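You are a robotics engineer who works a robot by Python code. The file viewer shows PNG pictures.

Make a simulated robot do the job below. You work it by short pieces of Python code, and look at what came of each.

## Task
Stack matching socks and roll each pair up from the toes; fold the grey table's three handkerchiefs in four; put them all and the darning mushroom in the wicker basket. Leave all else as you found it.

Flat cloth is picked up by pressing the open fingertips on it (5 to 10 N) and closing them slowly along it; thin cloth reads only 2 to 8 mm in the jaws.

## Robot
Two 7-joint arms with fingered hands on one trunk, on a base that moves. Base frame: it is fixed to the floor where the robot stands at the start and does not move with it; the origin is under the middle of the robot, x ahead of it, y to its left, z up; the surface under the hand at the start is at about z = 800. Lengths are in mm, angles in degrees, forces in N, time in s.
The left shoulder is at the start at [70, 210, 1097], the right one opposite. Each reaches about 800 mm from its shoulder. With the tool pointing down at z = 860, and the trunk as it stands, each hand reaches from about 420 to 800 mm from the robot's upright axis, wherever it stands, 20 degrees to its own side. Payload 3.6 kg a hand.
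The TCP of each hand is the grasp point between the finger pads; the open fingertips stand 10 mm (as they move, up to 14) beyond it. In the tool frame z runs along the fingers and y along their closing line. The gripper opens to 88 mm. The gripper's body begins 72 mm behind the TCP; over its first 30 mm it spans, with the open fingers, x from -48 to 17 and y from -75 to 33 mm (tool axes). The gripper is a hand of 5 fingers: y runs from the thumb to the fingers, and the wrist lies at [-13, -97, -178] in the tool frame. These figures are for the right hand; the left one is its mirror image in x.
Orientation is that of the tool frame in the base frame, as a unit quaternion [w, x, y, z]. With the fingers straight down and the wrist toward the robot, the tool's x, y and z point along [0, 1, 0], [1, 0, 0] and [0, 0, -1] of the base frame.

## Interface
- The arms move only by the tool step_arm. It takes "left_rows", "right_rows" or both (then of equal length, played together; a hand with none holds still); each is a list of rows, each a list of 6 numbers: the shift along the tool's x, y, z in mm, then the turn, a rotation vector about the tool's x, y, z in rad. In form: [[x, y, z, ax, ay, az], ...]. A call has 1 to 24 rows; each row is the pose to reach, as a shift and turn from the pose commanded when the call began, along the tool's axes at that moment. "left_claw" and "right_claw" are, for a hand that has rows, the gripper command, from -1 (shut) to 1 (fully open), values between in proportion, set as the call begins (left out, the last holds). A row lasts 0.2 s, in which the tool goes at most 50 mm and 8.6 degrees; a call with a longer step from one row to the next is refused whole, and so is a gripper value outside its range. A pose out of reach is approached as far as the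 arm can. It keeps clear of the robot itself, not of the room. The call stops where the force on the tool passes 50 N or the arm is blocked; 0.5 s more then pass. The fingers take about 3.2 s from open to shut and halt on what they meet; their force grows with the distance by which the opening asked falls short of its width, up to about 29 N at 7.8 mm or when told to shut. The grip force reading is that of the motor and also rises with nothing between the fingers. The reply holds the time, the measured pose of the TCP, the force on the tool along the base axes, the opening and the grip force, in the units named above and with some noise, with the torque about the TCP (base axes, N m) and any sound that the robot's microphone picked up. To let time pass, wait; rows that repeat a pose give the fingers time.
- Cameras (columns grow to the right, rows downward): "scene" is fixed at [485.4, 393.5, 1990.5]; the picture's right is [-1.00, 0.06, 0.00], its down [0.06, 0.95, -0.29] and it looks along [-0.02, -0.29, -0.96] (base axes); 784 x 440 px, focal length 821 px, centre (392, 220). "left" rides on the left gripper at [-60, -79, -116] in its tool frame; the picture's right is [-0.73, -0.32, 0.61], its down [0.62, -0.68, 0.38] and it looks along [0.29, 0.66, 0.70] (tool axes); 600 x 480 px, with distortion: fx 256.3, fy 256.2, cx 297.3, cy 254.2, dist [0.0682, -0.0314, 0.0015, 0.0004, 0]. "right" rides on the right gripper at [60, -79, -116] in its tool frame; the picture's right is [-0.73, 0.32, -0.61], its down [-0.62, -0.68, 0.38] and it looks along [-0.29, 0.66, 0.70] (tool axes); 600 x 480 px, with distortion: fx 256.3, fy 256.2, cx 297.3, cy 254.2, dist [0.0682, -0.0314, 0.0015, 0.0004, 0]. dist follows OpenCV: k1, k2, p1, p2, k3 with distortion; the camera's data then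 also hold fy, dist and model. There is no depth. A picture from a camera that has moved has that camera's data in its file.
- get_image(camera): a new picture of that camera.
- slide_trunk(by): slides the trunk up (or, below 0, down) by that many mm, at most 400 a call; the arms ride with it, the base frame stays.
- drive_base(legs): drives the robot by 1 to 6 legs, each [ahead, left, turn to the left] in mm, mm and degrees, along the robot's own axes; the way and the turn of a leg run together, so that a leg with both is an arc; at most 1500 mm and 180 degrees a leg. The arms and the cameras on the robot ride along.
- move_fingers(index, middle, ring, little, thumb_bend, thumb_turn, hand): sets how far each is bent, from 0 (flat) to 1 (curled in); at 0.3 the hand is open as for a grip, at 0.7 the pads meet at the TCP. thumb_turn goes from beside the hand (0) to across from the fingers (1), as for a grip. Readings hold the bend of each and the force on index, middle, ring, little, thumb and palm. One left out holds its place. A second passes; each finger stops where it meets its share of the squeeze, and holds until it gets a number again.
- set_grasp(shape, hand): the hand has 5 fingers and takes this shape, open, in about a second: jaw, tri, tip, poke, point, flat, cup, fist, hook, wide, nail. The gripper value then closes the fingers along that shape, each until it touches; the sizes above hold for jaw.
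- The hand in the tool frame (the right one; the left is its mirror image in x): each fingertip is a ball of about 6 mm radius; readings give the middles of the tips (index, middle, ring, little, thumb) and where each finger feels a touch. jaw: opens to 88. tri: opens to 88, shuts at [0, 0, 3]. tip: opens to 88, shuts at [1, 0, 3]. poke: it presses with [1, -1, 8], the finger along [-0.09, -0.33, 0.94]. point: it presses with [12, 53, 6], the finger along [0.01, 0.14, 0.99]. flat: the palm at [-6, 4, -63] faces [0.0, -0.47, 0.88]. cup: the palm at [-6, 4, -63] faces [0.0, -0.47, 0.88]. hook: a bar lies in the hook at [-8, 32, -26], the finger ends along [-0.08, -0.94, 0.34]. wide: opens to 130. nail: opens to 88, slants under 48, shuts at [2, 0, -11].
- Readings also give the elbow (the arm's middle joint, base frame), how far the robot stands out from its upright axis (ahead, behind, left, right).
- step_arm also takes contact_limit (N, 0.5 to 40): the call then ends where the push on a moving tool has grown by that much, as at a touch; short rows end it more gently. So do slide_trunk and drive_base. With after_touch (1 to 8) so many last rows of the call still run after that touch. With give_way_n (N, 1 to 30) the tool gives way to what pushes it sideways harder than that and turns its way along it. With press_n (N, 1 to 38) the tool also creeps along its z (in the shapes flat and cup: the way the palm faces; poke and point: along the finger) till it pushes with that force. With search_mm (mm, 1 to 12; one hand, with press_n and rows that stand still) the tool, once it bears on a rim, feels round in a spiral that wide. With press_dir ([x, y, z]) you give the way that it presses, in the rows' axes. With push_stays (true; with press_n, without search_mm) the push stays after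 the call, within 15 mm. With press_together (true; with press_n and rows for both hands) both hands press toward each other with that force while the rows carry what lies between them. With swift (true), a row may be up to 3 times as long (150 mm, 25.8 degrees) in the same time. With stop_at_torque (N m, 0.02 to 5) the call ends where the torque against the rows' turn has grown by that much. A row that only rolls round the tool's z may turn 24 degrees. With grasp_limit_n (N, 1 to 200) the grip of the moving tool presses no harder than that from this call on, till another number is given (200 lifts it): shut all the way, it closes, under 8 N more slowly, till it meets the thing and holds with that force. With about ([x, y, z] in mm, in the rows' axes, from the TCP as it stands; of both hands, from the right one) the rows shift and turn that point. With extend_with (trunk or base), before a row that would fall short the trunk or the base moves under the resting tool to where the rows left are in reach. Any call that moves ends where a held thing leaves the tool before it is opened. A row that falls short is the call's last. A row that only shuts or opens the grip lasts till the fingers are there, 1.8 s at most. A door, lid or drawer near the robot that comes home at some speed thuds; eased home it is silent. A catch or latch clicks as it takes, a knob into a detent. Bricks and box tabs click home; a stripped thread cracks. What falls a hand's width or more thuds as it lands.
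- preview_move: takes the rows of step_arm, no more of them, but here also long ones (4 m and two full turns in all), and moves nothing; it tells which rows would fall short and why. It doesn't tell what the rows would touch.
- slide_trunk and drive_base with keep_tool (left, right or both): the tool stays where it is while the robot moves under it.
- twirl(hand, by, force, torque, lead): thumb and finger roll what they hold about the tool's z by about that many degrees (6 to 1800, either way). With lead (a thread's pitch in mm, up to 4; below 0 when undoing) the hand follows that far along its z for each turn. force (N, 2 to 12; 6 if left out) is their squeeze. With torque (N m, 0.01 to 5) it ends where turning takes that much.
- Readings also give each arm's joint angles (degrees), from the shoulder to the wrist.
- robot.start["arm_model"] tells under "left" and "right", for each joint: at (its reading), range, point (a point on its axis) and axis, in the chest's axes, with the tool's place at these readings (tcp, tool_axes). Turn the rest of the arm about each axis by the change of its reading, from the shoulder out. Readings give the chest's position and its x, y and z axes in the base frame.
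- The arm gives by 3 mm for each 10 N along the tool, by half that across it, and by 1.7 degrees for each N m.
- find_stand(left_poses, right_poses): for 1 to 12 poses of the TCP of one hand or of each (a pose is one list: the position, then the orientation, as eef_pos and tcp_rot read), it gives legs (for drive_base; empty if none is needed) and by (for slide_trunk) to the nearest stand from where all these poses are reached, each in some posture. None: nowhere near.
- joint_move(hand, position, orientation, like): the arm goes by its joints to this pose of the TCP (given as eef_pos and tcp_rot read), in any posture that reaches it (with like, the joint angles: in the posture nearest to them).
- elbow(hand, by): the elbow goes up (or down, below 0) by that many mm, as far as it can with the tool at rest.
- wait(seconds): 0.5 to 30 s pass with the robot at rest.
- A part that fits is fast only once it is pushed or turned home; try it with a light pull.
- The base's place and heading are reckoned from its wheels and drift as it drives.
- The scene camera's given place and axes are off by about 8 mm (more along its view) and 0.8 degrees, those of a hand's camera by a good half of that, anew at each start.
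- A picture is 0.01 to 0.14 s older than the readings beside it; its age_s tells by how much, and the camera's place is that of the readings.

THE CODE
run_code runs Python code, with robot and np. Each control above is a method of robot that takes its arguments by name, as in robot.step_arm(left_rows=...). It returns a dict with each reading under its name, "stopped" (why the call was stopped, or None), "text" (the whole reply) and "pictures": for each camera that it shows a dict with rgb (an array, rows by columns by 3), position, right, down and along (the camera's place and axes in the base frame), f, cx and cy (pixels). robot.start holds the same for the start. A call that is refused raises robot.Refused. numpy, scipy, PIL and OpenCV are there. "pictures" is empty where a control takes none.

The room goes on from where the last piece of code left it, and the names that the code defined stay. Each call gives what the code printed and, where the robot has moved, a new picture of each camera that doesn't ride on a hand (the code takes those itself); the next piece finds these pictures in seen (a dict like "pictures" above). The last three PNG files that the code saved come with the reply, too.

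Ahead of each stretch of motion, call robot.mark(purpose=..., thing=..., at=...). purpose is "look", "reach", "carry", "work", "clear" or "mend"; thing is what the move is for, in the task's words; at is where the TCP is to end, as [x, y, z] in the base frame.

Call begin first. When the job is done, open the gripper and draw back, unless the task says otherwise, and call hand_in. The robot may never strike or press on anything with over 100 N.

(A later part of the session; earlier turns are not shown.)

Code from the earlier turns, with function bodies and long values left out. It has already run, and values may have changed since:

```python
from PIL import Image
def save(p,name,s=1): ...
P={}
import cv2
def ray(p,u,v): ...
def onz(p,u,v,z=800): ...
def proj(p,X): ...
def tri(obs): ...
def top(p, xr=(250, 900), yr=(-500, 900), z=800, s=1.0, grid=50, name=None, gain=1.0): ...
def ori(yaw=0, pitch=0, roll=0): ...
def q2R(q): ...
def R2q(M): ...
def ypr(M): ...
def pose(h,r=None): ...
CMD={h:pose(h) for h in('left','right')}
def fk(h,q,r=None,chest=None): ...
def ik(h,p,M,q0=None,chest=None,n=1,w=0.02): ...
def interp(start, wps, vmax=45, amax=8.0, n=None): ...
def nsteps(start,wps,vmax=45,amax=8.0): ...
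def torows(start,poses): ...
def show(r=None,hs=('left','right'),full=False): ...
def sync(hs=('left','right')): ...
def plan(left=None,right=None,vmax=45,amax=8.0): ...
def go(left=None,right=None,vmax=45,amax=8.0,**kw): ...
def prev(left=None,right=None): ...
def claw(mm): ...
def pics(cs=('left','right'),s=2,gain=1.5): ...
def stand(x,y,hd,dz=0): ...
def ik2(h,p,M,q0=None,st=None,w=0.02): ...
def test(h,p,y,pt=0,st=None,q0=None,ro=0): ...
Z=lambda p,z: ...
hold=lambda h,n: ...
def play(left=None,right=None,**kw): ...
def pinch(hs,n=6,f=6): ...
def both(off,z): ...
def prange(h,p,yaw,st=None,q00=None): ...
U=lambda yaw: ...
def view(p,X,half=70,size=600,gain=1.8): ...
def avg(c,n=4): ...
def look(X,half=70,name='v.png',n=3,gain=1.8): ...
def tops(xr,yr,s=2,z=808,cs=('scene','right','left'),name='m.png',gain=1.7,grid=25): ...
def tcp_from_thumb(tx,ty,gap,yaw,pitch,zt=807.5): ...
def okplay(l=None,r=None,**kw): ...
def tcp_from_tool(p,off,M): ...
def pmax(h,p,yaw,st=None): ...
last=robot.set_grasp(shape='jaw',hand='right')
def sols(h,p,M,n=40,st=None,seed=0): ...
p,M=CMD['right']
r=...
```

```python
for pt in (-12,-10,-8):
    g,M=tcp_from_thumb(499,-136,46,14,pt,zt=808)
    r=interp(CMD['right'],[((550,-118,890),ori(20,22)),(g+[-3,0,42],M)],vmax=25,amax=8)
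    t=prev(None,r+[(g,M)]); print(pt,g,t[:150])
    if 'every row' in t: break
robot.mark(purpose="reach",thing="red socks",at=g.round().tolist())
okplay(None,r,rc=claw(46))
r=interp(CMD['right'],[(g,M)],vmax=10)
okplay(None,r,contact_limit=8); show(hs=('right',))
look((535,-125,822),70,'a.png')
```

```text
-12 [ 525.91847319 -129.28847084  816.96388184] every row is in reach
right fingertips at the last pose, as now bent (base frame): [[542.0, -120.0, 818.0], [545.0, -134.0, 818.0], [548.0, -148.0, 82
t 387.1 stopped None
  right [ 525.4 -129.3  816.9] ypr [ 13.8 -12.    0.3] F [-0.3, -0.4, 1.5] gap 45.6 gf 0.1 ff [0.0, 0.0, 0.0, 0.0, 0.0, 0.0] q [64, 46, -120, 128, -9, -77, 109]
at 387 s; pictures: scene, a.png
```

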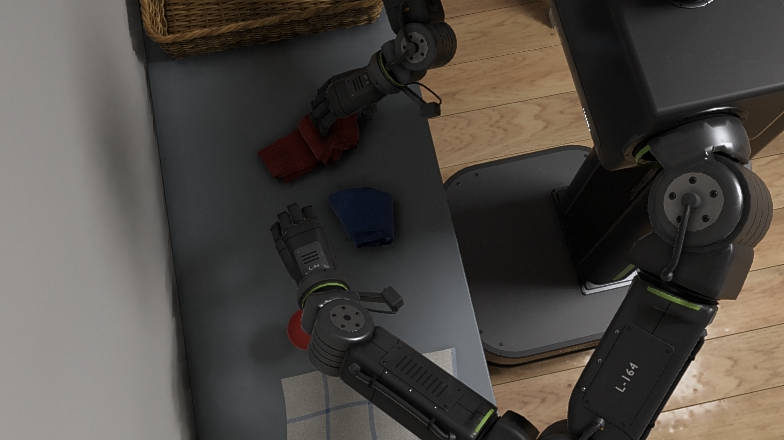

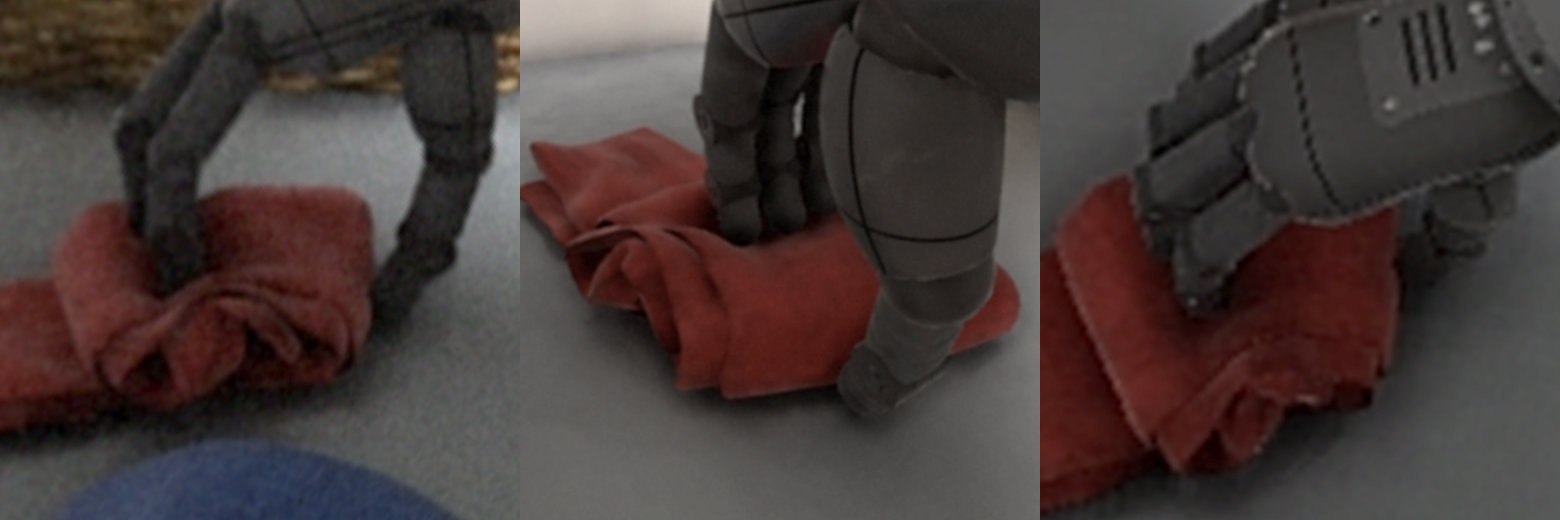

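```python
p,M=CMD['right']
robot.mark(purpose="work",thing="red socks",at=[530,-128,856])
d=np.array([np.cos(np.radians(14)),np.sin(np.radians(14)),0])
r=interp(CMD['right'],[(p+9*d,M)],n=[7])+[(p+9*d,M)]*2
play(None,r,rc=-1,grasp_limit_n=10); show(hs=('right',),full=True)
r=interp(CMD['right'],[((531,-128,837),ori(16,6)),((528,-129,856),ori(22,34))],vmax=12,amax=6)
okplay(None,r); show(hs=('right',))
look((540,-120,830),70,'a.png')
```

```text
t 389.5 stopped None
  right [ 535.  -126.6  819.4] ypr [ 13.9 -12.2   0.2] F [0.8, -0.3, 6.8] gap 0.0 gf 9.4 ff [0.1, 0.0, 0.0, 0.0, 0.0, 0.1] q [65, 46, -119, 127, -8, -76, 109]
    tips [[5.8, 8.3, 5.1], [-8.6, 7.3, 4.4], [-23.4, 0.4, 0.7], [-35.9, -0.6, -9.9], [0.4, -12.3, 2.8]] bend [0.64, 0.68, 0.71, 0.72, 0.69, 1.0] elbow [454.0, -428.0, 1106.0]
t 392.1 stopped None
  right [ 528.4 -129.4  856.5] ypr [22.1 34.5  0.2] F [-0.5, -0.6, -0.7] gap 0.0 gf 10.2 ff [0.0, 0.0, 0.1, 0.0, 0.0, 0.1] q [86, 40, -115, 111, 73, -64, 64]
at 392 s; pictures: scene, a.png
```

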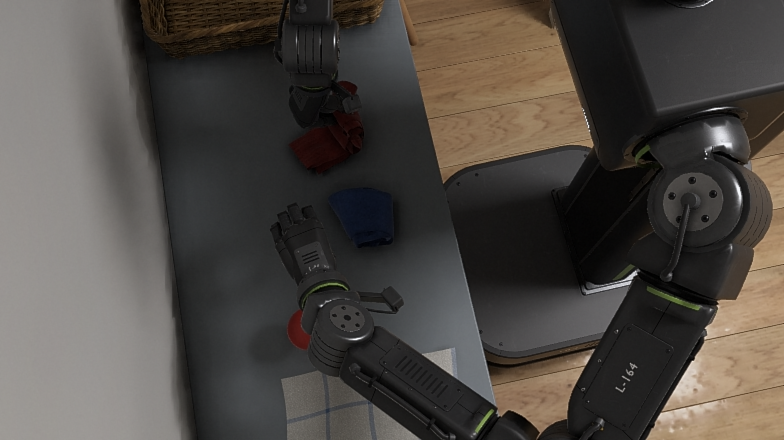

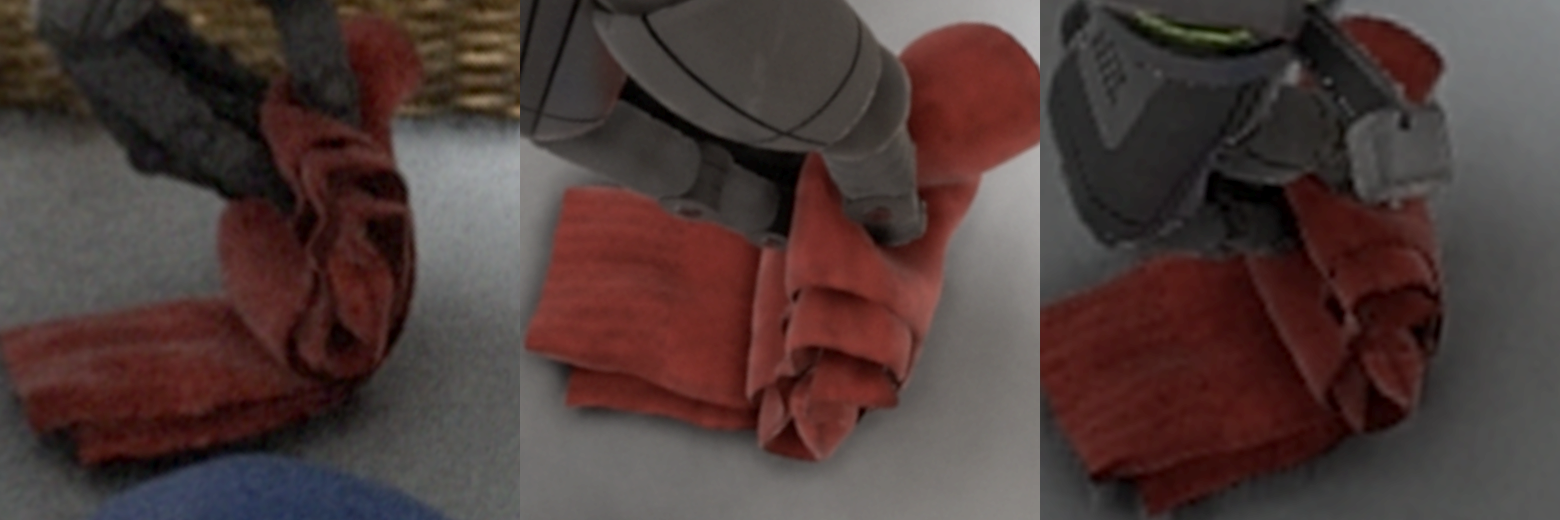

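```python
robot.mark(purpose="work",thing="red socks",at=[563,-110,836])
r=interp(CMD['right'],[((538,-124,856),ori(27,50)),((553,-116,848),ori(30,60)),((563,-110,836),ori(31,63))],vmax=9,amax=6)
okplay(None,r); show(hs=('right',))
look((550,-115,830),70,'a.png')
```

```text
t 394.5 stopped None
  right [ 562.5 -109.4  835.8] ypr [31.  62.8 -0.1] F [-1.3, -1.1, -0.1] gap 0.0 gf 10.0 ff [0.0, 0.1, 0.0, 0.1, 0.0, 0.0] q [83, 14, -123, 68, 111, -78, 26]
at 395 s; pictures: scene, a.png
```

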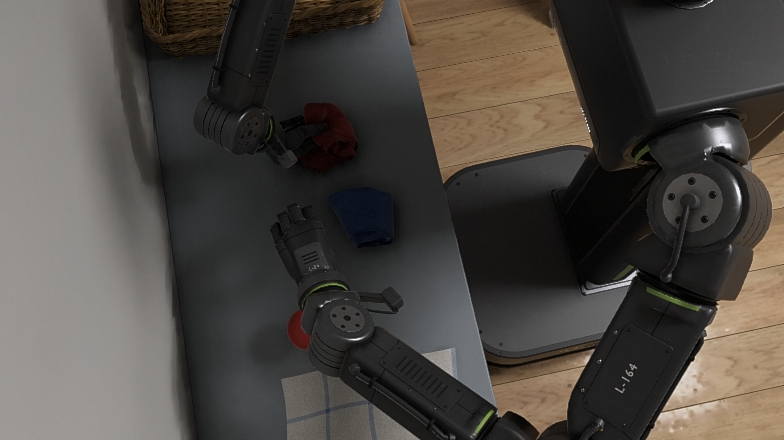

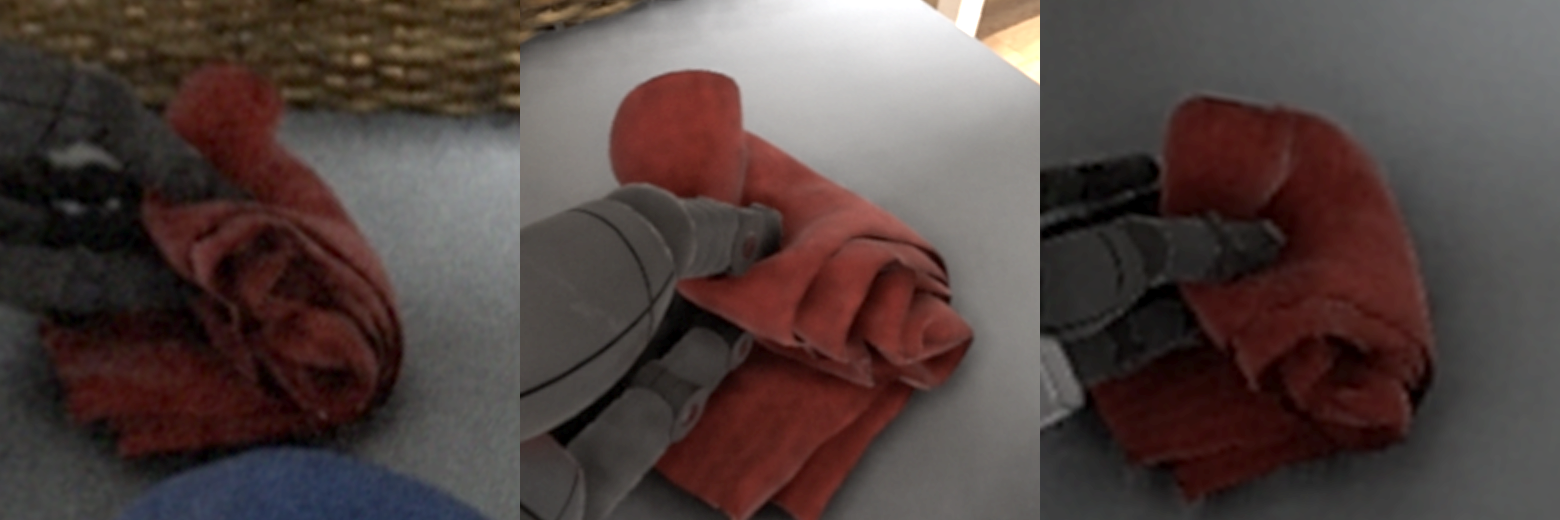

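```python
show(hs=('right',))
robot.mark(purpose="work",thing="red socks",at=[574,-103,829])
M=ori(31,64)
r=interp(CMD['right'],[((574,-103,829),M)],vmax=6,amax=6)
okplay(None,r)
robot.mark(purpose="clear",thing="red socks",at=[596,-90,884])
p,M=CMD['right']
r=interp(CMD['right'],[(p+[1,0.5,2],M),(p+[3,1.5,5],M),(p-M[:,2]*18+[0,0,8],M),(p-M[:,2]*28+[0,0,42],ori(30,52))],n=[2,2,3,3])
okplay(None,r,rc=claw(24)); show(hs=('right',))
look((555,-115,825),75,'a.png')
tops((460,720),(-220,40),s=2,z=820,name='m.png')
```

```text
t 394.5 stopped None
  right [ 562.5 -109.4  835.8] ypr [31.  62.8 -0.1] F [-1.3, -1.1, -0.1] gap 0.0 gf 10.0 ff [0.0, 0.1, 0.0, 0.1, 0.0, 0.0] q [83, 14, -123, 68, 111, -78, 26]
t 398.3 stopped None
  right [595.2 -90.1 883.4] ypr [29.9 51.8 -0.1] F [-0.4, -0.8, -0.4] gap 21.7 gf 0.1 ff [0.0, 0.0, 0.1, 0.1, 0.0, 0.1] q [95, 15, -128, 75, 114, -69, 29]
at 398 s; pictures: scene, a.png, m.png
```

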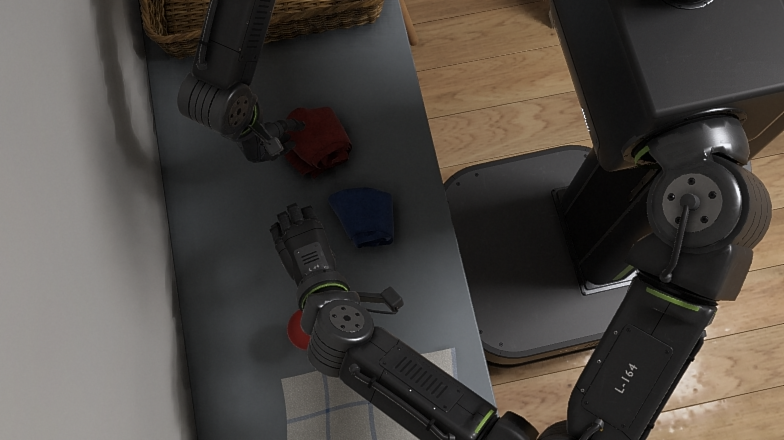

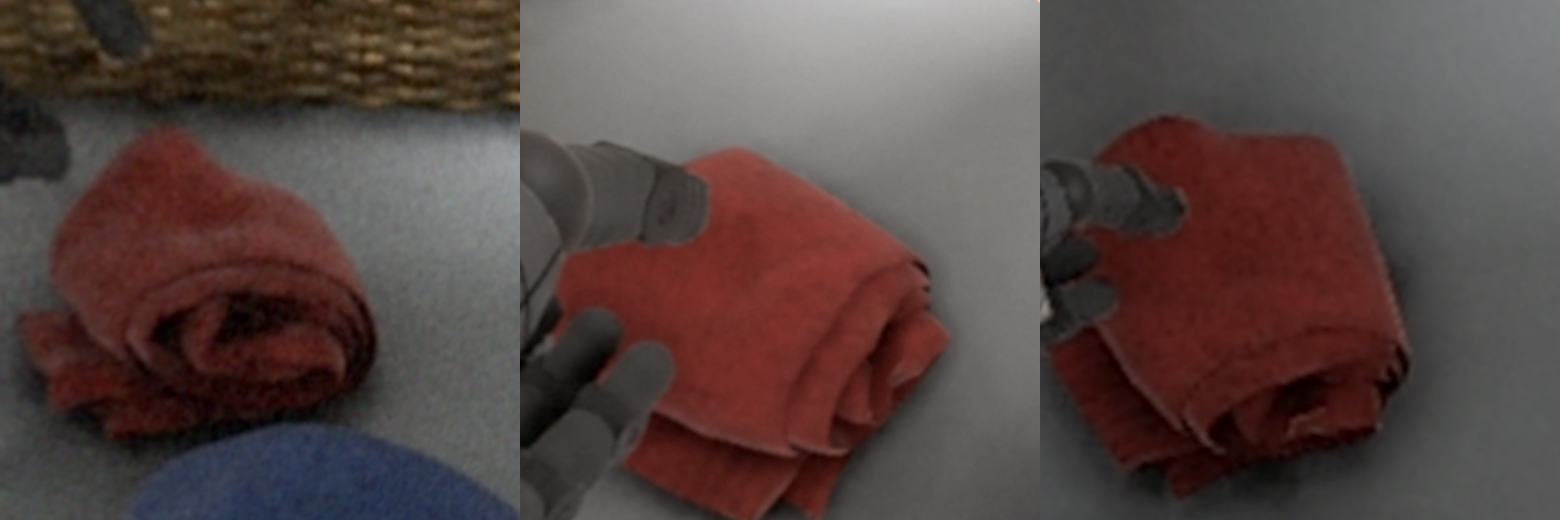

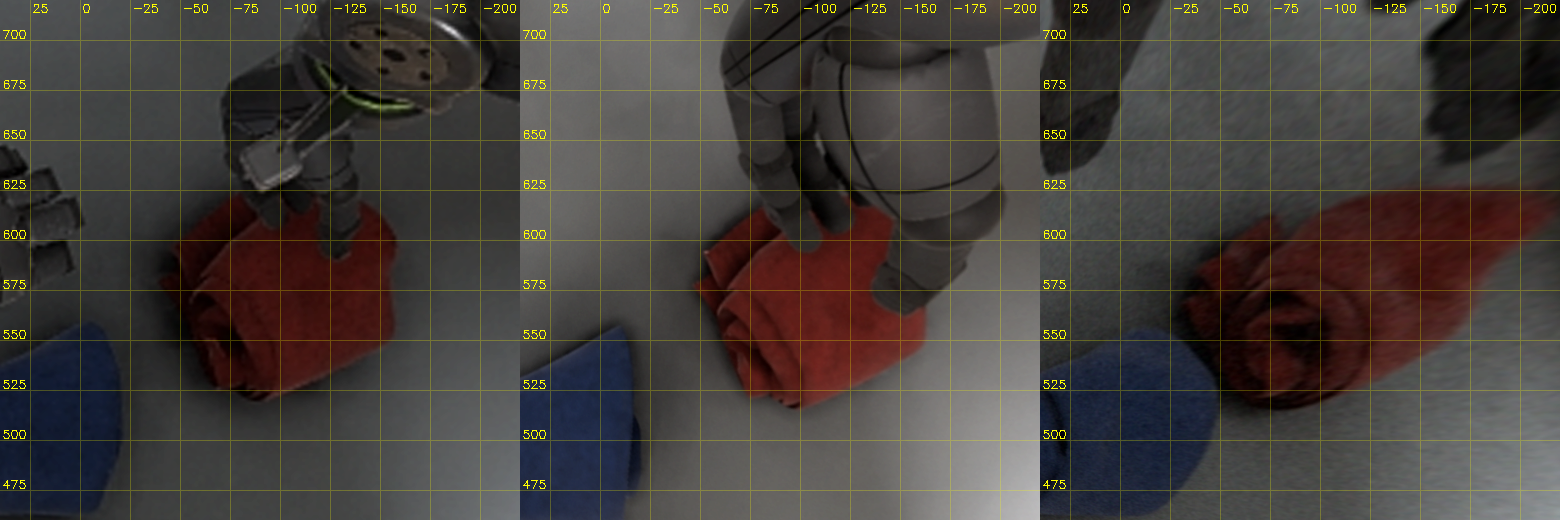

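```python
sp=robot.start['pictures']
print(sp.keys())
a=np.hstack([np.clip(sp[c]['rgb'].astype(float)*1.5,0,255).astype(np.uint8) for c in('left','right')])
Image.fromarray(a).resize((1800,720),Image.LANCZOS).save('a.png')
Image.fromarray(top(sp['left'],(250,850),(100,850),803,1.5,grid=50,gain=1.7)).save('m.png')
pics(('left',),s=1.5)
```

```text
dict_keys(['scene', 'right', 'left'])
at 398 s; pictures: a.png, m.png, left.png
```

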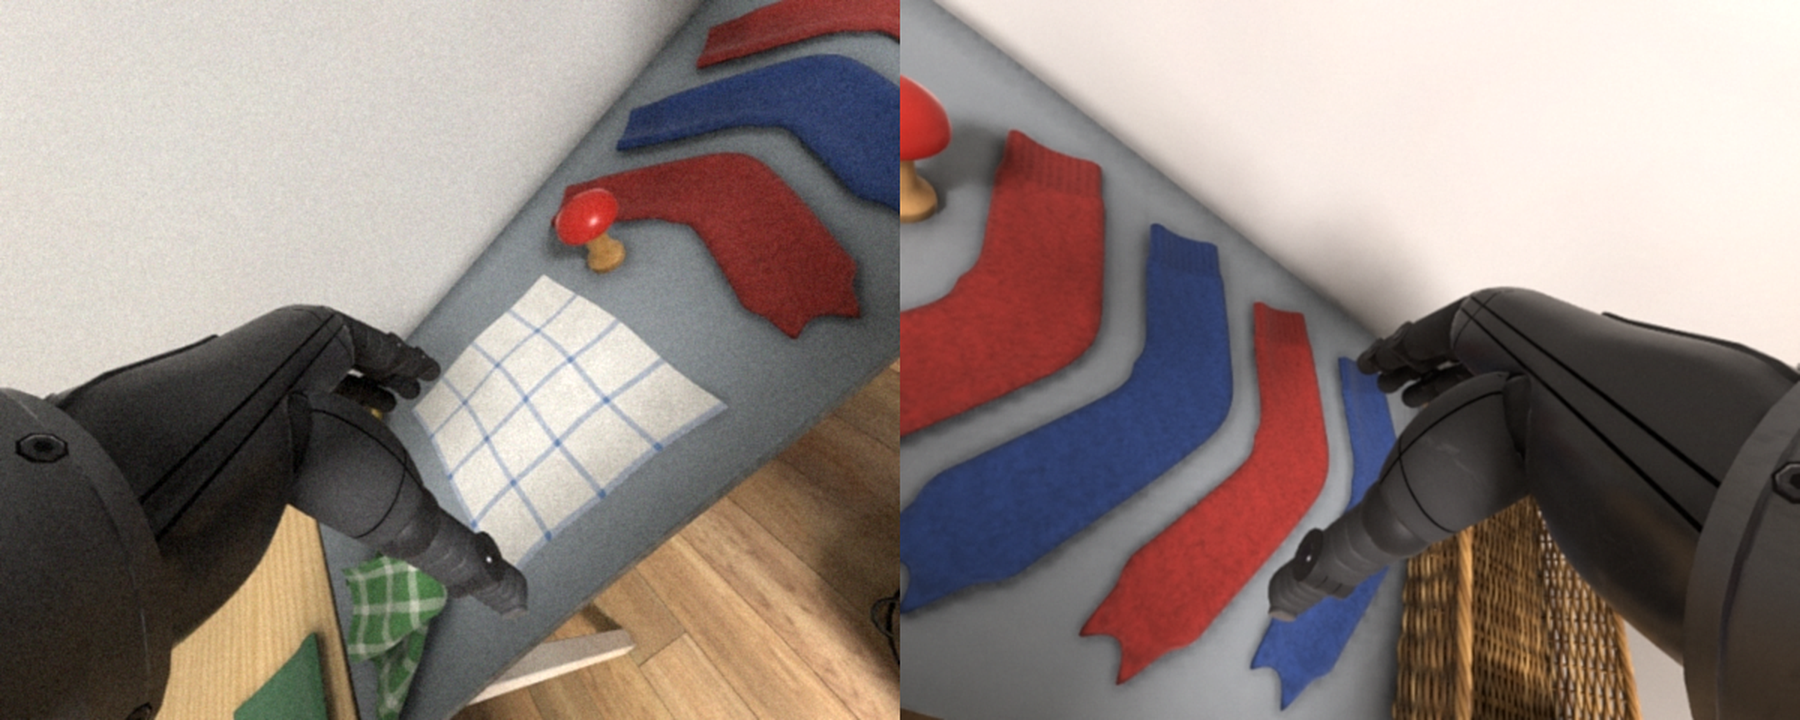

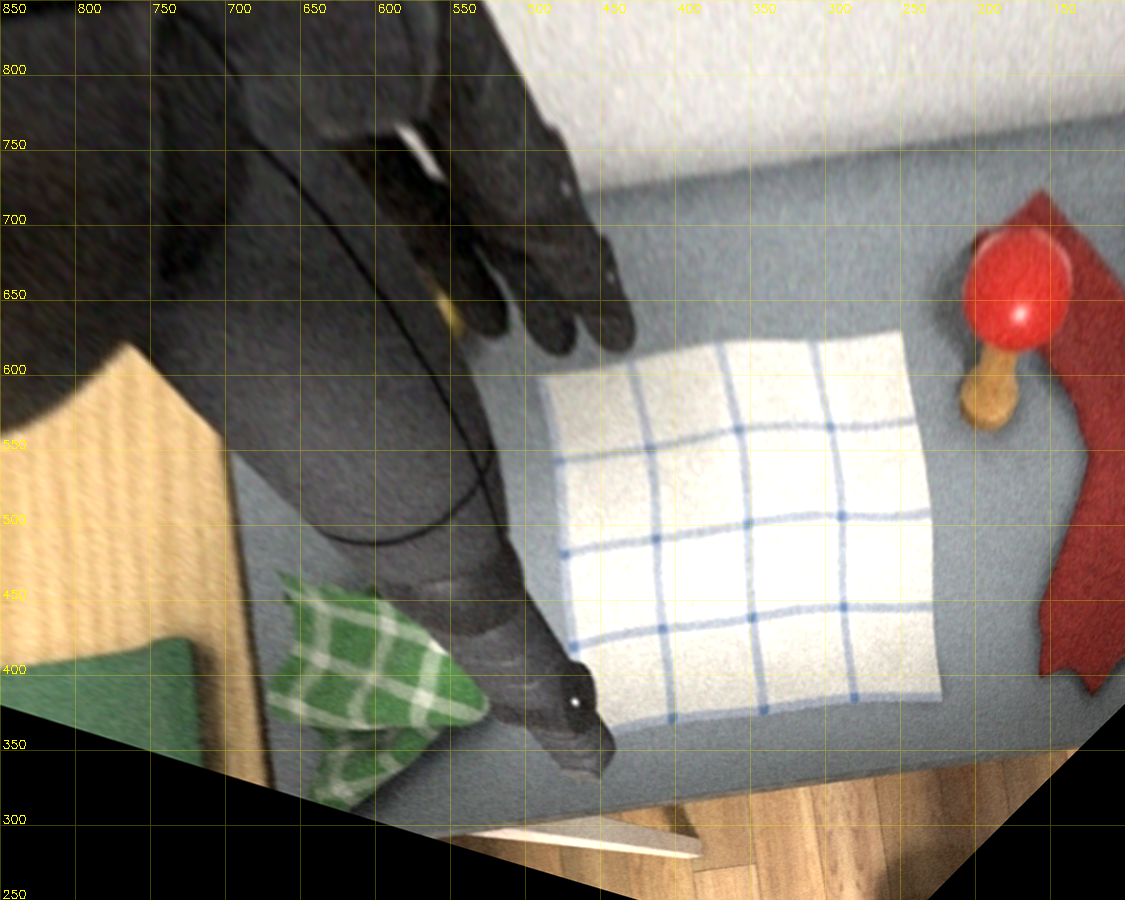

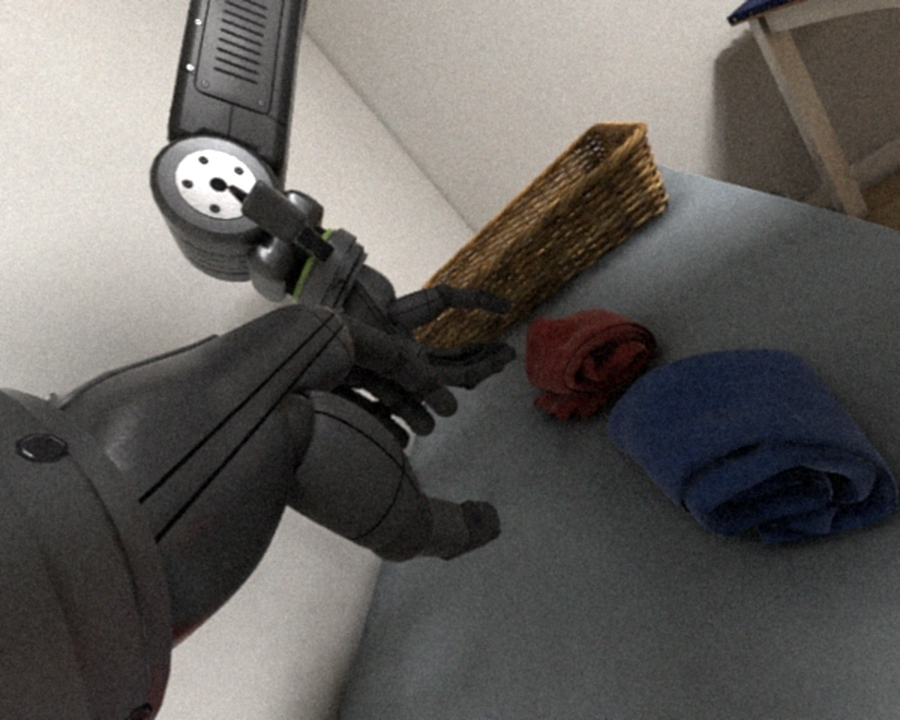

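```python
TH=8.4
uT=np.array([np.cos(np.radians(TH)),np.sin(np.radians(TH)),0]); vT=np.array([-uT[1],uT[0],0]); OT=np.array([335,300,0.])
def T(d,l,z=0): return OT+uT*d+vT*l+np.array([0,0,z])
def dl(p): p=np.array([p[0],p[1],0.])-OT; return np.round([p@uT,p@vT],1)
print(dl((117.6,-64.7)))
for bd,dz in((-390,120),(-420,120),(-390,180),(-360,180)):
    B=T(bd,40); st=stand(B[0],B[1],TH,dz); print('stand',bd,dz,B)
    for h,l in(('right',-70),('left',135)):
        q=np.array([90,35,-115,110,70,-60,90.]) if h=='right' else np.array(last['left_joint angles'])
        for d,z,pt in((62,945,0),(62,811,0),(150,900,25),(270,825,45)):
            q=test(h,T(d,l,z).round(),TH,pt,st,q)
```

```text
[-268.3 -329. ]
stand -390 120 [-56.659531   282.59851218   0.        ]
  right [407. 240. 945.] 8.4 0 [95, 41, -116, 129, 40, -73, 102] err 0.0 elb [320, -60, 1228]
  right [407. 240. 811.] 8.4 0 [78, 35, -122, 114, 21, -66, 109] err 0.0 elb [323, -33, 1147]
  right [494. 253. 900.] 8.4 25 [82, 30, -100, 86, 74, -70, 60] err 0.0 elb [339, -5, 1175]
  right [612. 270. 825.] 8.4 45 [72, -2, -88, 11, 84, -70, 15] err 55.9 elb [328, 165, 1125]
  left [377. 443. 945.] 8.4 0 [88, 41, -108, 128, 39, -78, 98] err 0.1 elb [205, 713, 1201]
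  left [377. 443. 811.] 8.4 0 [72, 36, -115, 113, 20, -69, 104] err 0.0 elb [208, 690, 1126]
  left [464. 455. 900.] 8.4 25 [78, 29, -94, 85, 70, -73, 60] err 0.0 elb [240, 661, 1159]
  left [582. 473. 825.] 8.4 45 [72, -3, -84, 11, 80, -70, 16] err 56.9 elb [279, 496, 1126]
stand -420 120 [-86.33770099 278.21602132   0.        ]
  right [407. 240. 945.] 8.4 0 [96, 39, -116, 122, 42, -69, 98] err 0.0 elb [293, -58, 1231]
  right [407. 240. 811.] 8.4 0 [79, 33, -121, 108, 24, -62, 106] err 0.0 elb [297, -31, 1150]
  right [494. 253. 900.] 8.4 25 [81, 26, -98, 76, 75, -70, 54] err 0.0 elb [313, 10, 1170]
  right [612. 270. 825.] 8.4 45 [73, -2, -87, 11, 83, -66, 15] err 76.2 elb [300, 160, 1128]
  left [377. 443. 945.] 8.4 0 [81, 41, -99, 122, 39, -78, 89] err 0.1 elb [172, 709, 1176]
  left [377. 443. 811.] 8.4 0 [67, 36, -106, 108, 22, -67, 95] err 0.0 elb [170, 686, 1107]
  left [464. 455. 900.] 8.4 25 [74, 25, -86, 75, 68, -76, 52] err 0.0 elb [217, 638, 1141]
  left [582. 473. 825.] 8.4 45 [72, -3, -80, 11, 76, -67, 16] err 77.1 elb [250, 494, 1128]
stand -390 180 [-56.659531   282.59851218   0.        ]
  right [407. 240. 945.] 8.4 0 [87, 39, -119, 123, 30, -71, 105] err 0.0 elb [323, -50, 1249]
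  right [407. 240. 811.] 8.4 0 [70, 31, -123, 104, 14, -62, 112] err 0.0 elb [317, -18, 1168]
  right [494. 253. 900.] 8.4 25 [76, 28, -101, 80, 69, -64, 59] err 0.0 elb [335, 7, 1202]
  right [612. 270. 825.] 8.4 45 [67, -2, -84, 11, 78, -63, 15] err 70.6 elb [319, 163, 1159]
  left [377. 443. 945.] 8.4 0 [72, 41, -102, 123, 27, -78, 94] err 0.1 elb [192, 711, 1194]
  left [377. 443. 811.] 8.4 0 [58, 34, -108, 103, 12, -65, 100] err 0.0 elb [185, 680, 1129]
  left [464. 455. 900.] 8.4 25 [68, 27, -88, 79, 62, -71, 57] err 0.0 elb [232, 649, 1170]
  left [582. 473. 825.] 8.4 45 [66, -3, -79, 11, 73, -63, 16] err 71.6 elb [269, 496, 1159]
stand -360 180 [-26.98136101 286.98100304   0.        ]
  right [407. 240. 945.] 8.4 0 [86, 39, -120, 129, 27, -75, 108] err 0.0 elb [350, -50, 1244]
  right [407. 240. 811.] 8.4 0 [69, 32, -125, 109, 11, -66, 115] err 0.0 elb [343, -19, 1164]
  right [494. 253. 900.] 8.4 25 [77, 31, -104, 89, 67, -64, 66] err 0.0 elb [362, -6, 1208]
  right [612. 270. 825.] 8.4 45 [67, -2, -96, 11, 91, -64, 15] err 50.8 elb [347, 169, 1156]
  left [377. 443. 945.] 8.4 0 [81, 39, -115, 128, 27, -78, 105] err 0.1 elb [236, 711, 1227]
  left [377. 443. 811.] 8.4 0 [66, 32, -120, 109, 11, -68, 112] err 0.0 elb [234, 680, 1152]
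  left [464. 455. 900.] 8.4 25 [74, 30, -100, 88, 65, -67, 65] err 0.0 elb [261, 669, 1197]
  left [582. 473. 825.] 8.4 45 [66, -3, -81, 11, 76, -66, 16] err 51.9 elb [298, 498, 1156]
at 398 s; pictures: none, as the robot has not moved
```

```python
def chain(h,poses,st,q):
    es=[];qs=[]
    for p,M in poses:
        q,e=ik2(h,np.array(p,float),M,q,st,w=0.01); es.append(e); qs.append(q)
    return np.round(es).astype(int).tolist(),qs
q00=np.array([90,35,-115,110,70,-60,90.])
for bd in(-290,-320,-350):
  for dz in(60,120,180):
    B=T(bd,35); st=stand(B[0],B[1],TH,dz)
    out=[]
    for h,l in(('right',-70),('left',135)):
        e,qs=chain(h,[(T(d,l,z),ori(TH,pt)) for d,z,pt in((100,930,10),(62,850,0),(62,811,0),(100,860,12),(165,900,25),(230,860,38),(270,825,45))],st,q00)
        out.append(e); 
    print(bd,dz,out,np.round(qs[2]).tolist(),np.round(qs[-1]).tolist())
```

```text
-290 60 [[0, 10, 0, 0, 0, 0, 0], [0, 10, 0, 0, 0, 0, 0]] [99.0, 22.0, -143.0, 139.0, 23.0, -78.0, 138.0] [85.0, 12.0, -113.0, 48.0, 108.0, -75.0, 33.0]
-290 120 [[0, 0, 0, 0, 0, 0, 0], [0, 0, 0, 0, 0, 0, 0]] [87.0, 22.0, -144.0, 130.0, 15.0, -78.0, 138.0] [77.0, 7.0, -113.0, 35.0, 106.0, -72.0, 27.0]
-290 180 [[0, 0, 0, 0, 0, 0, 7], [0, 0, 0, 0, 0, 0, 7]] [76.0, 23.0, -142.0, 119.0, 9.0, -76.0, 135.0] [67.0, -4.0, -112.0, 11.0, 108.0, -70.0, 15.0]
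-320 60 [[0, 0, 0, 0, 0, 0, 0], [0, 0, 0, 0, 0, 0, 0]] [92.0, 32.0, -133.0, 134.0, 24.0, -77.0, 123.0] [83.0, -1.0, -128.0, 21.0, 126.0, -78.0, 18.0]
-320 120 [[0, 0, 0, 0, 0, 0, 10], [0, 0, 0, 0, 0, 0, 10]] [80.0, 32.0, -132.0, 125.0, 15.0, -76.0, 122.0] [72.0, -4.0, -103.0, 11.0, 100.0, -76.0, 15.0]
-320 180 [[0, 0, 0, 0, 0, 0, 26], [0, 0, 0, 0, 0, 0, 26]] [67.0, 32.0, -127.0, 115.0, 8.0, -73.0, 119.0] [66.0, -3.0, -94.0, 11.0, 89.0, -68.0, 16.0]
-350 60 [[0, 0, 0, 0, 0, 0, 19], [0, 0, 0, 0, 0, 0, 19]] [85.0, 37.0, -122.0, 129.0, 25.0, -76.0, 112.0] [80.0, -4.0, -127.0, 11.0, 126.0, -78.0, 14.0]
-350 120 [[0, 0, 0, 0, 0, 0, 30], [0, 0, 0, 0, 0, 0, 30]] [77.0, 35.0, -125.0, 121.0, 17.0, -73.0, 114.0] [72.0, -3.0, -94.0, 11.0, 91.0, -74.0, 15.0]
-350 180 [[0, 0, 0, 0, 0, 0, 45], [0, 0, 0, 0, 0, 0, 45]] [68.0, 32.0, -125.0, 111.0, 10.0, -68.0, 116.0] [67.0, -3.0, -94.0, 11.0, 89.0, -65.0, 16.0]
at 398 s; pictures: none, as the robot has not moved
```

```python
robot.mark(purpose="reach",thing="white handkerchief",at=T(100,-70,935).round().tolist())
l,r=plan([(T(160,-240,940),ori(-35,-5)),(T(137,-229,940),ori(9.3,10))],[(T(180,-432,925),ori(20,32)),(T(137,-434,940),ori(9.3,10))],vmax=30,amax=8)
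okplay(l,r)
last=robot.set_grasp(shape='tip',hand='right'); last=robot.set_grasp(shape='tip',hand='left'); sync()
last=robot.drive_base(legs=[[-38,364,-0.9]]); sync(); show(full=True)
print(last['robot x, y, heading'],dl(last['robot x, y, heading']))
pics(s=1.5)
```

```text
t 405.7 stopped None
  left [411.4 440.6 939.4] ypr [ 8.3 10.   0.3] F [-0.6, 0.5, -0.7] gap 85.5 gf 0.1 ff [0.1, 0.0, 0.0, 0.0, 0.1, 0.0] q [88, 41, -106, 132, 50, -81, 97]
    tips [[-0.8, 47.6, 2.2], [6.7, -3.1, -39.1], [20.9, -4.9, -46.3], [30.4, -7.1, -51.9], [-0.4, -49.4, 1.6]] bend [0.32, 0.93, 0.95, 0.96, 0.33, 0.97] elbow [281.0, 723.0, 1197.0]
  right [439.7 237.1 939.9] ypr [ 8.8  9.9 -0.2] F [0.0, -0.3, -0.4] gap 85.9 gf 0.1 ff [0.0, 0.0, 0.0, 0.1, 0.0, 0.0] q [107, 38, -126, 133, 52, -67, 106]
    tips [[0.7, 48.1, 2.3], [-6.1, -2.6, -39.6], [-20.6, -5.4, -45.9], [-30.6, -6.4, -51.1], [0.2, -51.2, 1.2]] bend [0.31, 0.93, 0.95, 0.96, 0.3, 0.97] elbow [397.0, -40.0, 1273.0]
[22.5, 285.2, 8.5] [-311.3   31. ]
at 406 s; pictures: scene, left.png, right.png
```

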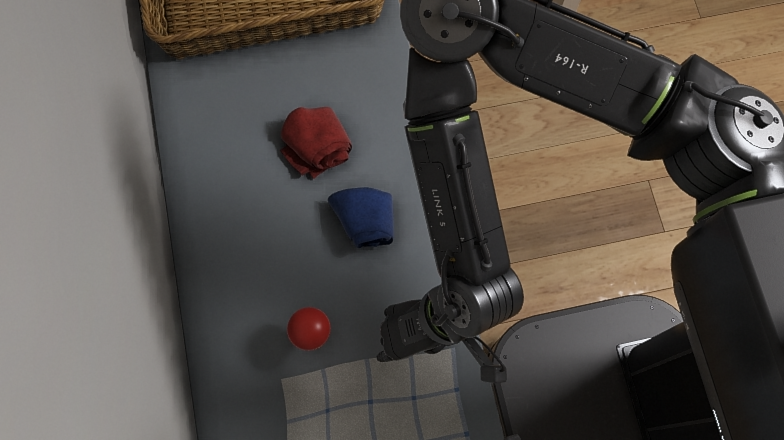

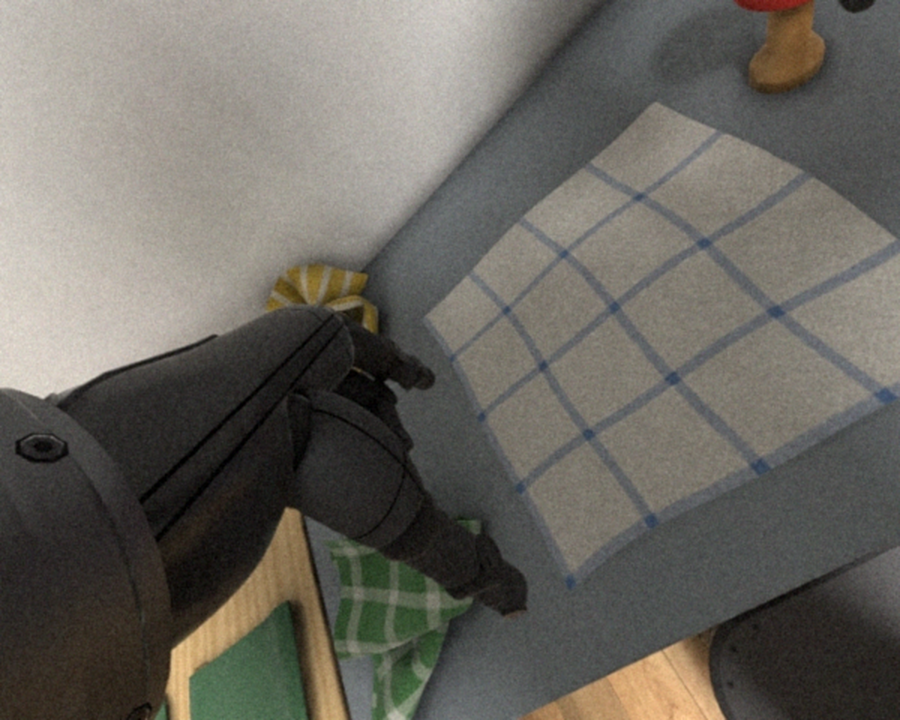

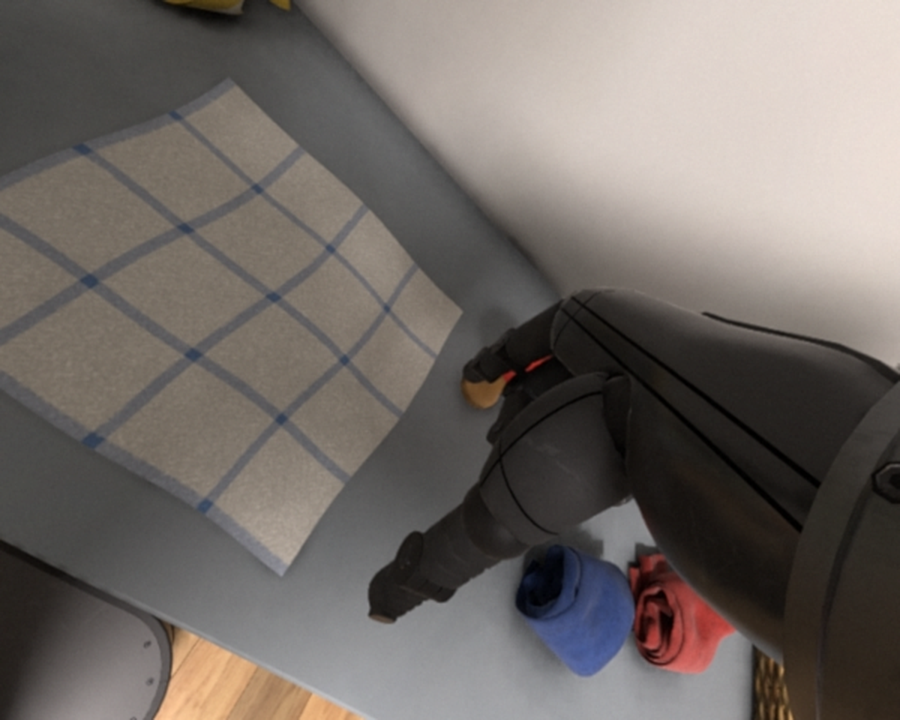

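```python
def ttop(p,dr=(-20,440),lr=(-220,400),z=802,s=1.3,grid=50,gain=1.7):
    ds=np.arange(dr[1],dr[0],-1/s); ls=np.arange(lr[1],lr[0],-1/s)
    L,D=np.meshgrid(ls,ds)
    X=OT+D[...,None]*uT+L[...,None]*vT+np.array([0,0,z])
    uv=proj(p,X).astype(np.float32)
    im=cv2.remap(p['rgb'],uv[...,0],uv[...,1],cv2.INTER_CUBIC)
    im=np.ascontiguousarray((255*np.clip(im/255.*gain,0,1)**0.85).astype(np.uint8))
    if grid:
        ov=im.copy()
        xs=range(int(np.ceil(dr[0]/grid)*grid),int(dr[1])+1,grid); ys=range(int(np.ceil(lr[0]/grid)*grid),int(lr[1])+1,grid)
        for x in xs: r=int(round((dr[1]-x)*s)); cv2.line(ov,(0,r),(im.shape[1],r),(255,0,255),1)
        for y in ys: c=int(round((lr[1]-y)*s)); cv2.line(ov,(c,0),(c,im.shape[0]),(255,0,255),1)
        im=cv2.addWeighted(ov,0.22,im,0.78,0)
        for x in xs: cv2.putText(im,str(x),(2,int(round((dr[1]-x)*s))-2),0,0.4,(255,255,0),1)
        for y in ys: cv2.putText(im,str(y),(int(round((lr[1]-y)*s))+2,12),0,0.4,(255,255,0),1)
    return im
def ttops(dr,lr,s=1.5,z=802,cs=('left','right'),name='m.png',gain=1.7,grid=25,n=3):
    Image.fromarray(np.hstack([ttop(avg(c,n) if n else P[c],dr,lr,z,s,grid,gain) for c in cs])).save(name)
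def dlz(X): return np.r_[dl(X),round(float(X[2]),1)]
L,R=avg('left'),avg('right')
f=lambda u:(u+0.5)/1.5-0.5
for nm,(a,b) in {'FR':((656,101),(462,311)),'FL':((423,318),(231,79)),'c':((615,307),(273,296)),'g1':((705,243),(345,359)),'g2':((776,312),(281,419)),'g3':((672,378),(192,354)),'g4':((588,434),(90,281)),'n1':((886,395),(205,506)),'n2':((761,466),(91,440))}.items():
    X,e=tri([(L,f(a[0]),f(a[1])),(R,f(b[0]),f(b[1]))]); print(nm,dlz(X),e,dl(onz(L,f(a[0]),f(a[1]),802)),dl(onz(R,f(b[0]),f(b[1]),802)))
print('NL',dl(onz(L,f(568),f(590),802)),'NR',dl(onz(R,f(283),f(576),802)))
ttops((-20,440),(-220,400),1.4,grid=50,n=0)
```

```text
FR [290.2 -94.2 793.8] [1.8, 1.8] [280.2 -88.5] [285.  -92.4]
FL [285.8 152.6 804.4] [1.6, 1.6] [285.9 153.1] [290.3 154.8]
c [173.3  28.9 795.8] [1.2, 1.2] [169.  30.] [171.6  27.9]
g1 [172.5 -37.  790.1] [1.6, 1.6] [165.  -32.1] [168.4 -36.3]
g2 [109.8 -29.7 786.3] [0.4, 0.4] [105.5 -24.2] [106.1 -29. ]
g3 [110.   35.8 793.2] [0.0, 0.0] [107.7  36.8] [107.7  34.1]
g4 [110.5  97.7 795. ] [0.0, 0.0] [108.7  97. ] [108.6  94.8]
n1 [ 45.1 -28.9 786.2] [0.5, 0.5] [ 45.2 -23.5] [ 44.1 -28.3]
n2 [ 45.1  36.5 794.2] [0.7, 0.7] [45.6 37.4] [44.2 34.9]
NL [ 39.9 164.3] NR [ 33.8 -87.8]
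at 406 s; pictures: m.png
```

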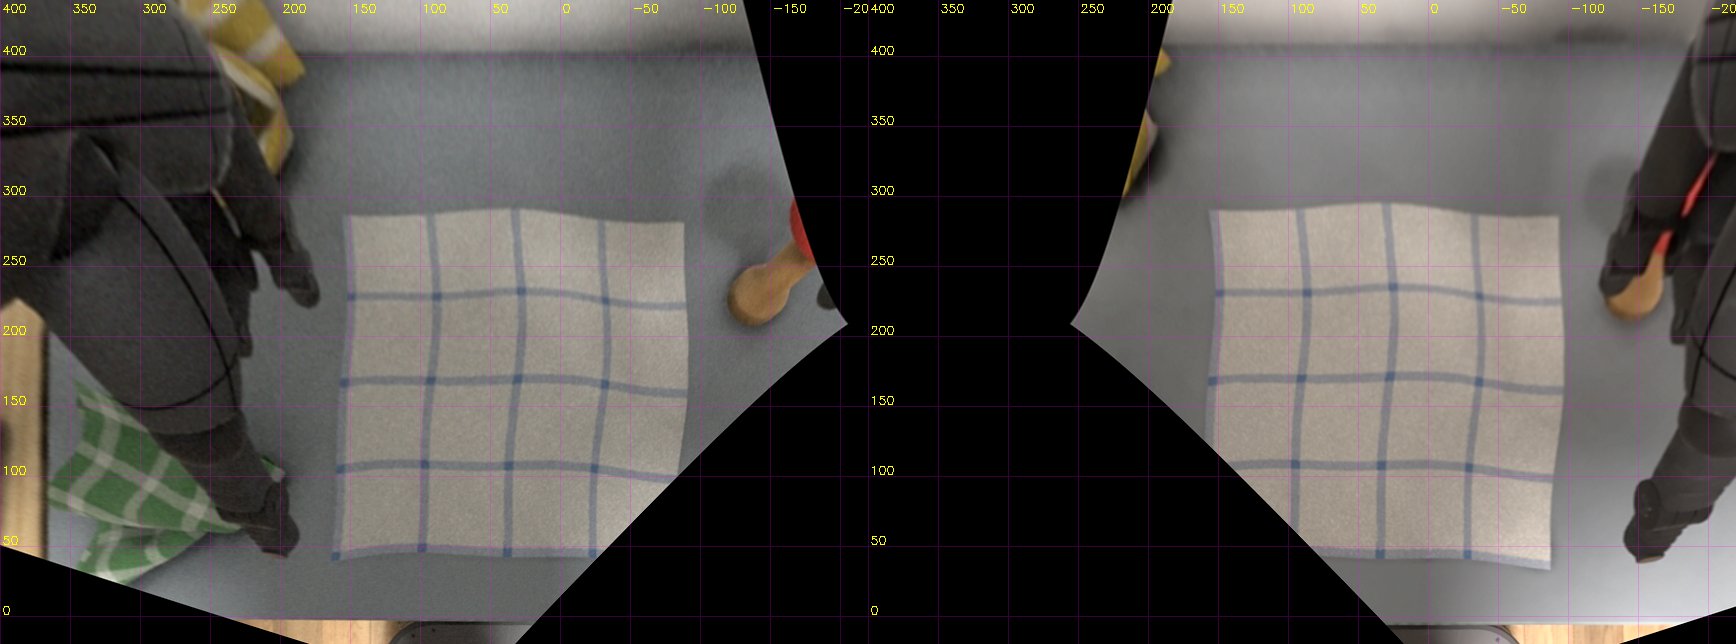

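```python
gl,gr=T(63,150,812),T(57,-75,812); M=ori(TH,0)
robot.mark(purpose="reach",thing="white handkerchief",at=gr.round().tolist())
l,r=plan([(Z(gl,845),M),(Z(gl,820),M)],[(Z(gr,845),M),(Z(gr,820),M)],vmax=20,amax=8)
okplay(l,r,lc=claw(20),rc=claw(20)); show(full=True)
a=view(avg('left'),Z(gl,805),50,600); b=view(avg('right'),Z(gr,805),50,600)
Image.fromarray(np.hstack([a,b])).save('a.png')
ttops((0,130),(-120,190),2.6,n=0)
```

```text
t 408.5 stopped None
  left [375.1 459.4 820.3] ypr [ 8.2  0.3 -0.4] F [-0.3, 0.0, -0.2] gap 19.8 gf 0.1 ff [0.0, 0.0, 0.0, 0.0, 0.0, 0.1] q [77, 38, -127, 130, 13, -77, 116]
    tips [[0.2, 16.0, 2.7], [6.7, -3.1, -39.1], [20.9, -4.9, -46.3], [30.4, -7.1, -51.9], [0.1, -17.1, 2.7]] bend [0.6, 0.93, 0.95, 0.96, 0.61, 1.0] elbow [277.0, 715.0, 1141.0]
  right [401.2 236.3 820.5] ypr [ 8.3  0.  -0.2] F [0.1, -0.5, 0.0] gap 19.8 gf 0.1 ff [0.0, 0.0, 0.0, 0.1, 0.0, 0.0] q [83, 31, -135, 130, 15, -78, 126]
    tips [[0.0, 14.8, 2.9], [-6.1, -2.6, -39.6], [-20.6, -5.4, -45.9], [-30.9, -5.8, -51.3], [0.4, -16.0, 2.4]] bend [0.61, 0.93, 0.95, 0.96, 0.62, 1.0] elbow [411.0, -8.0, 1163.0]
at 408 s; pictures: scene, a.png, m.png
```

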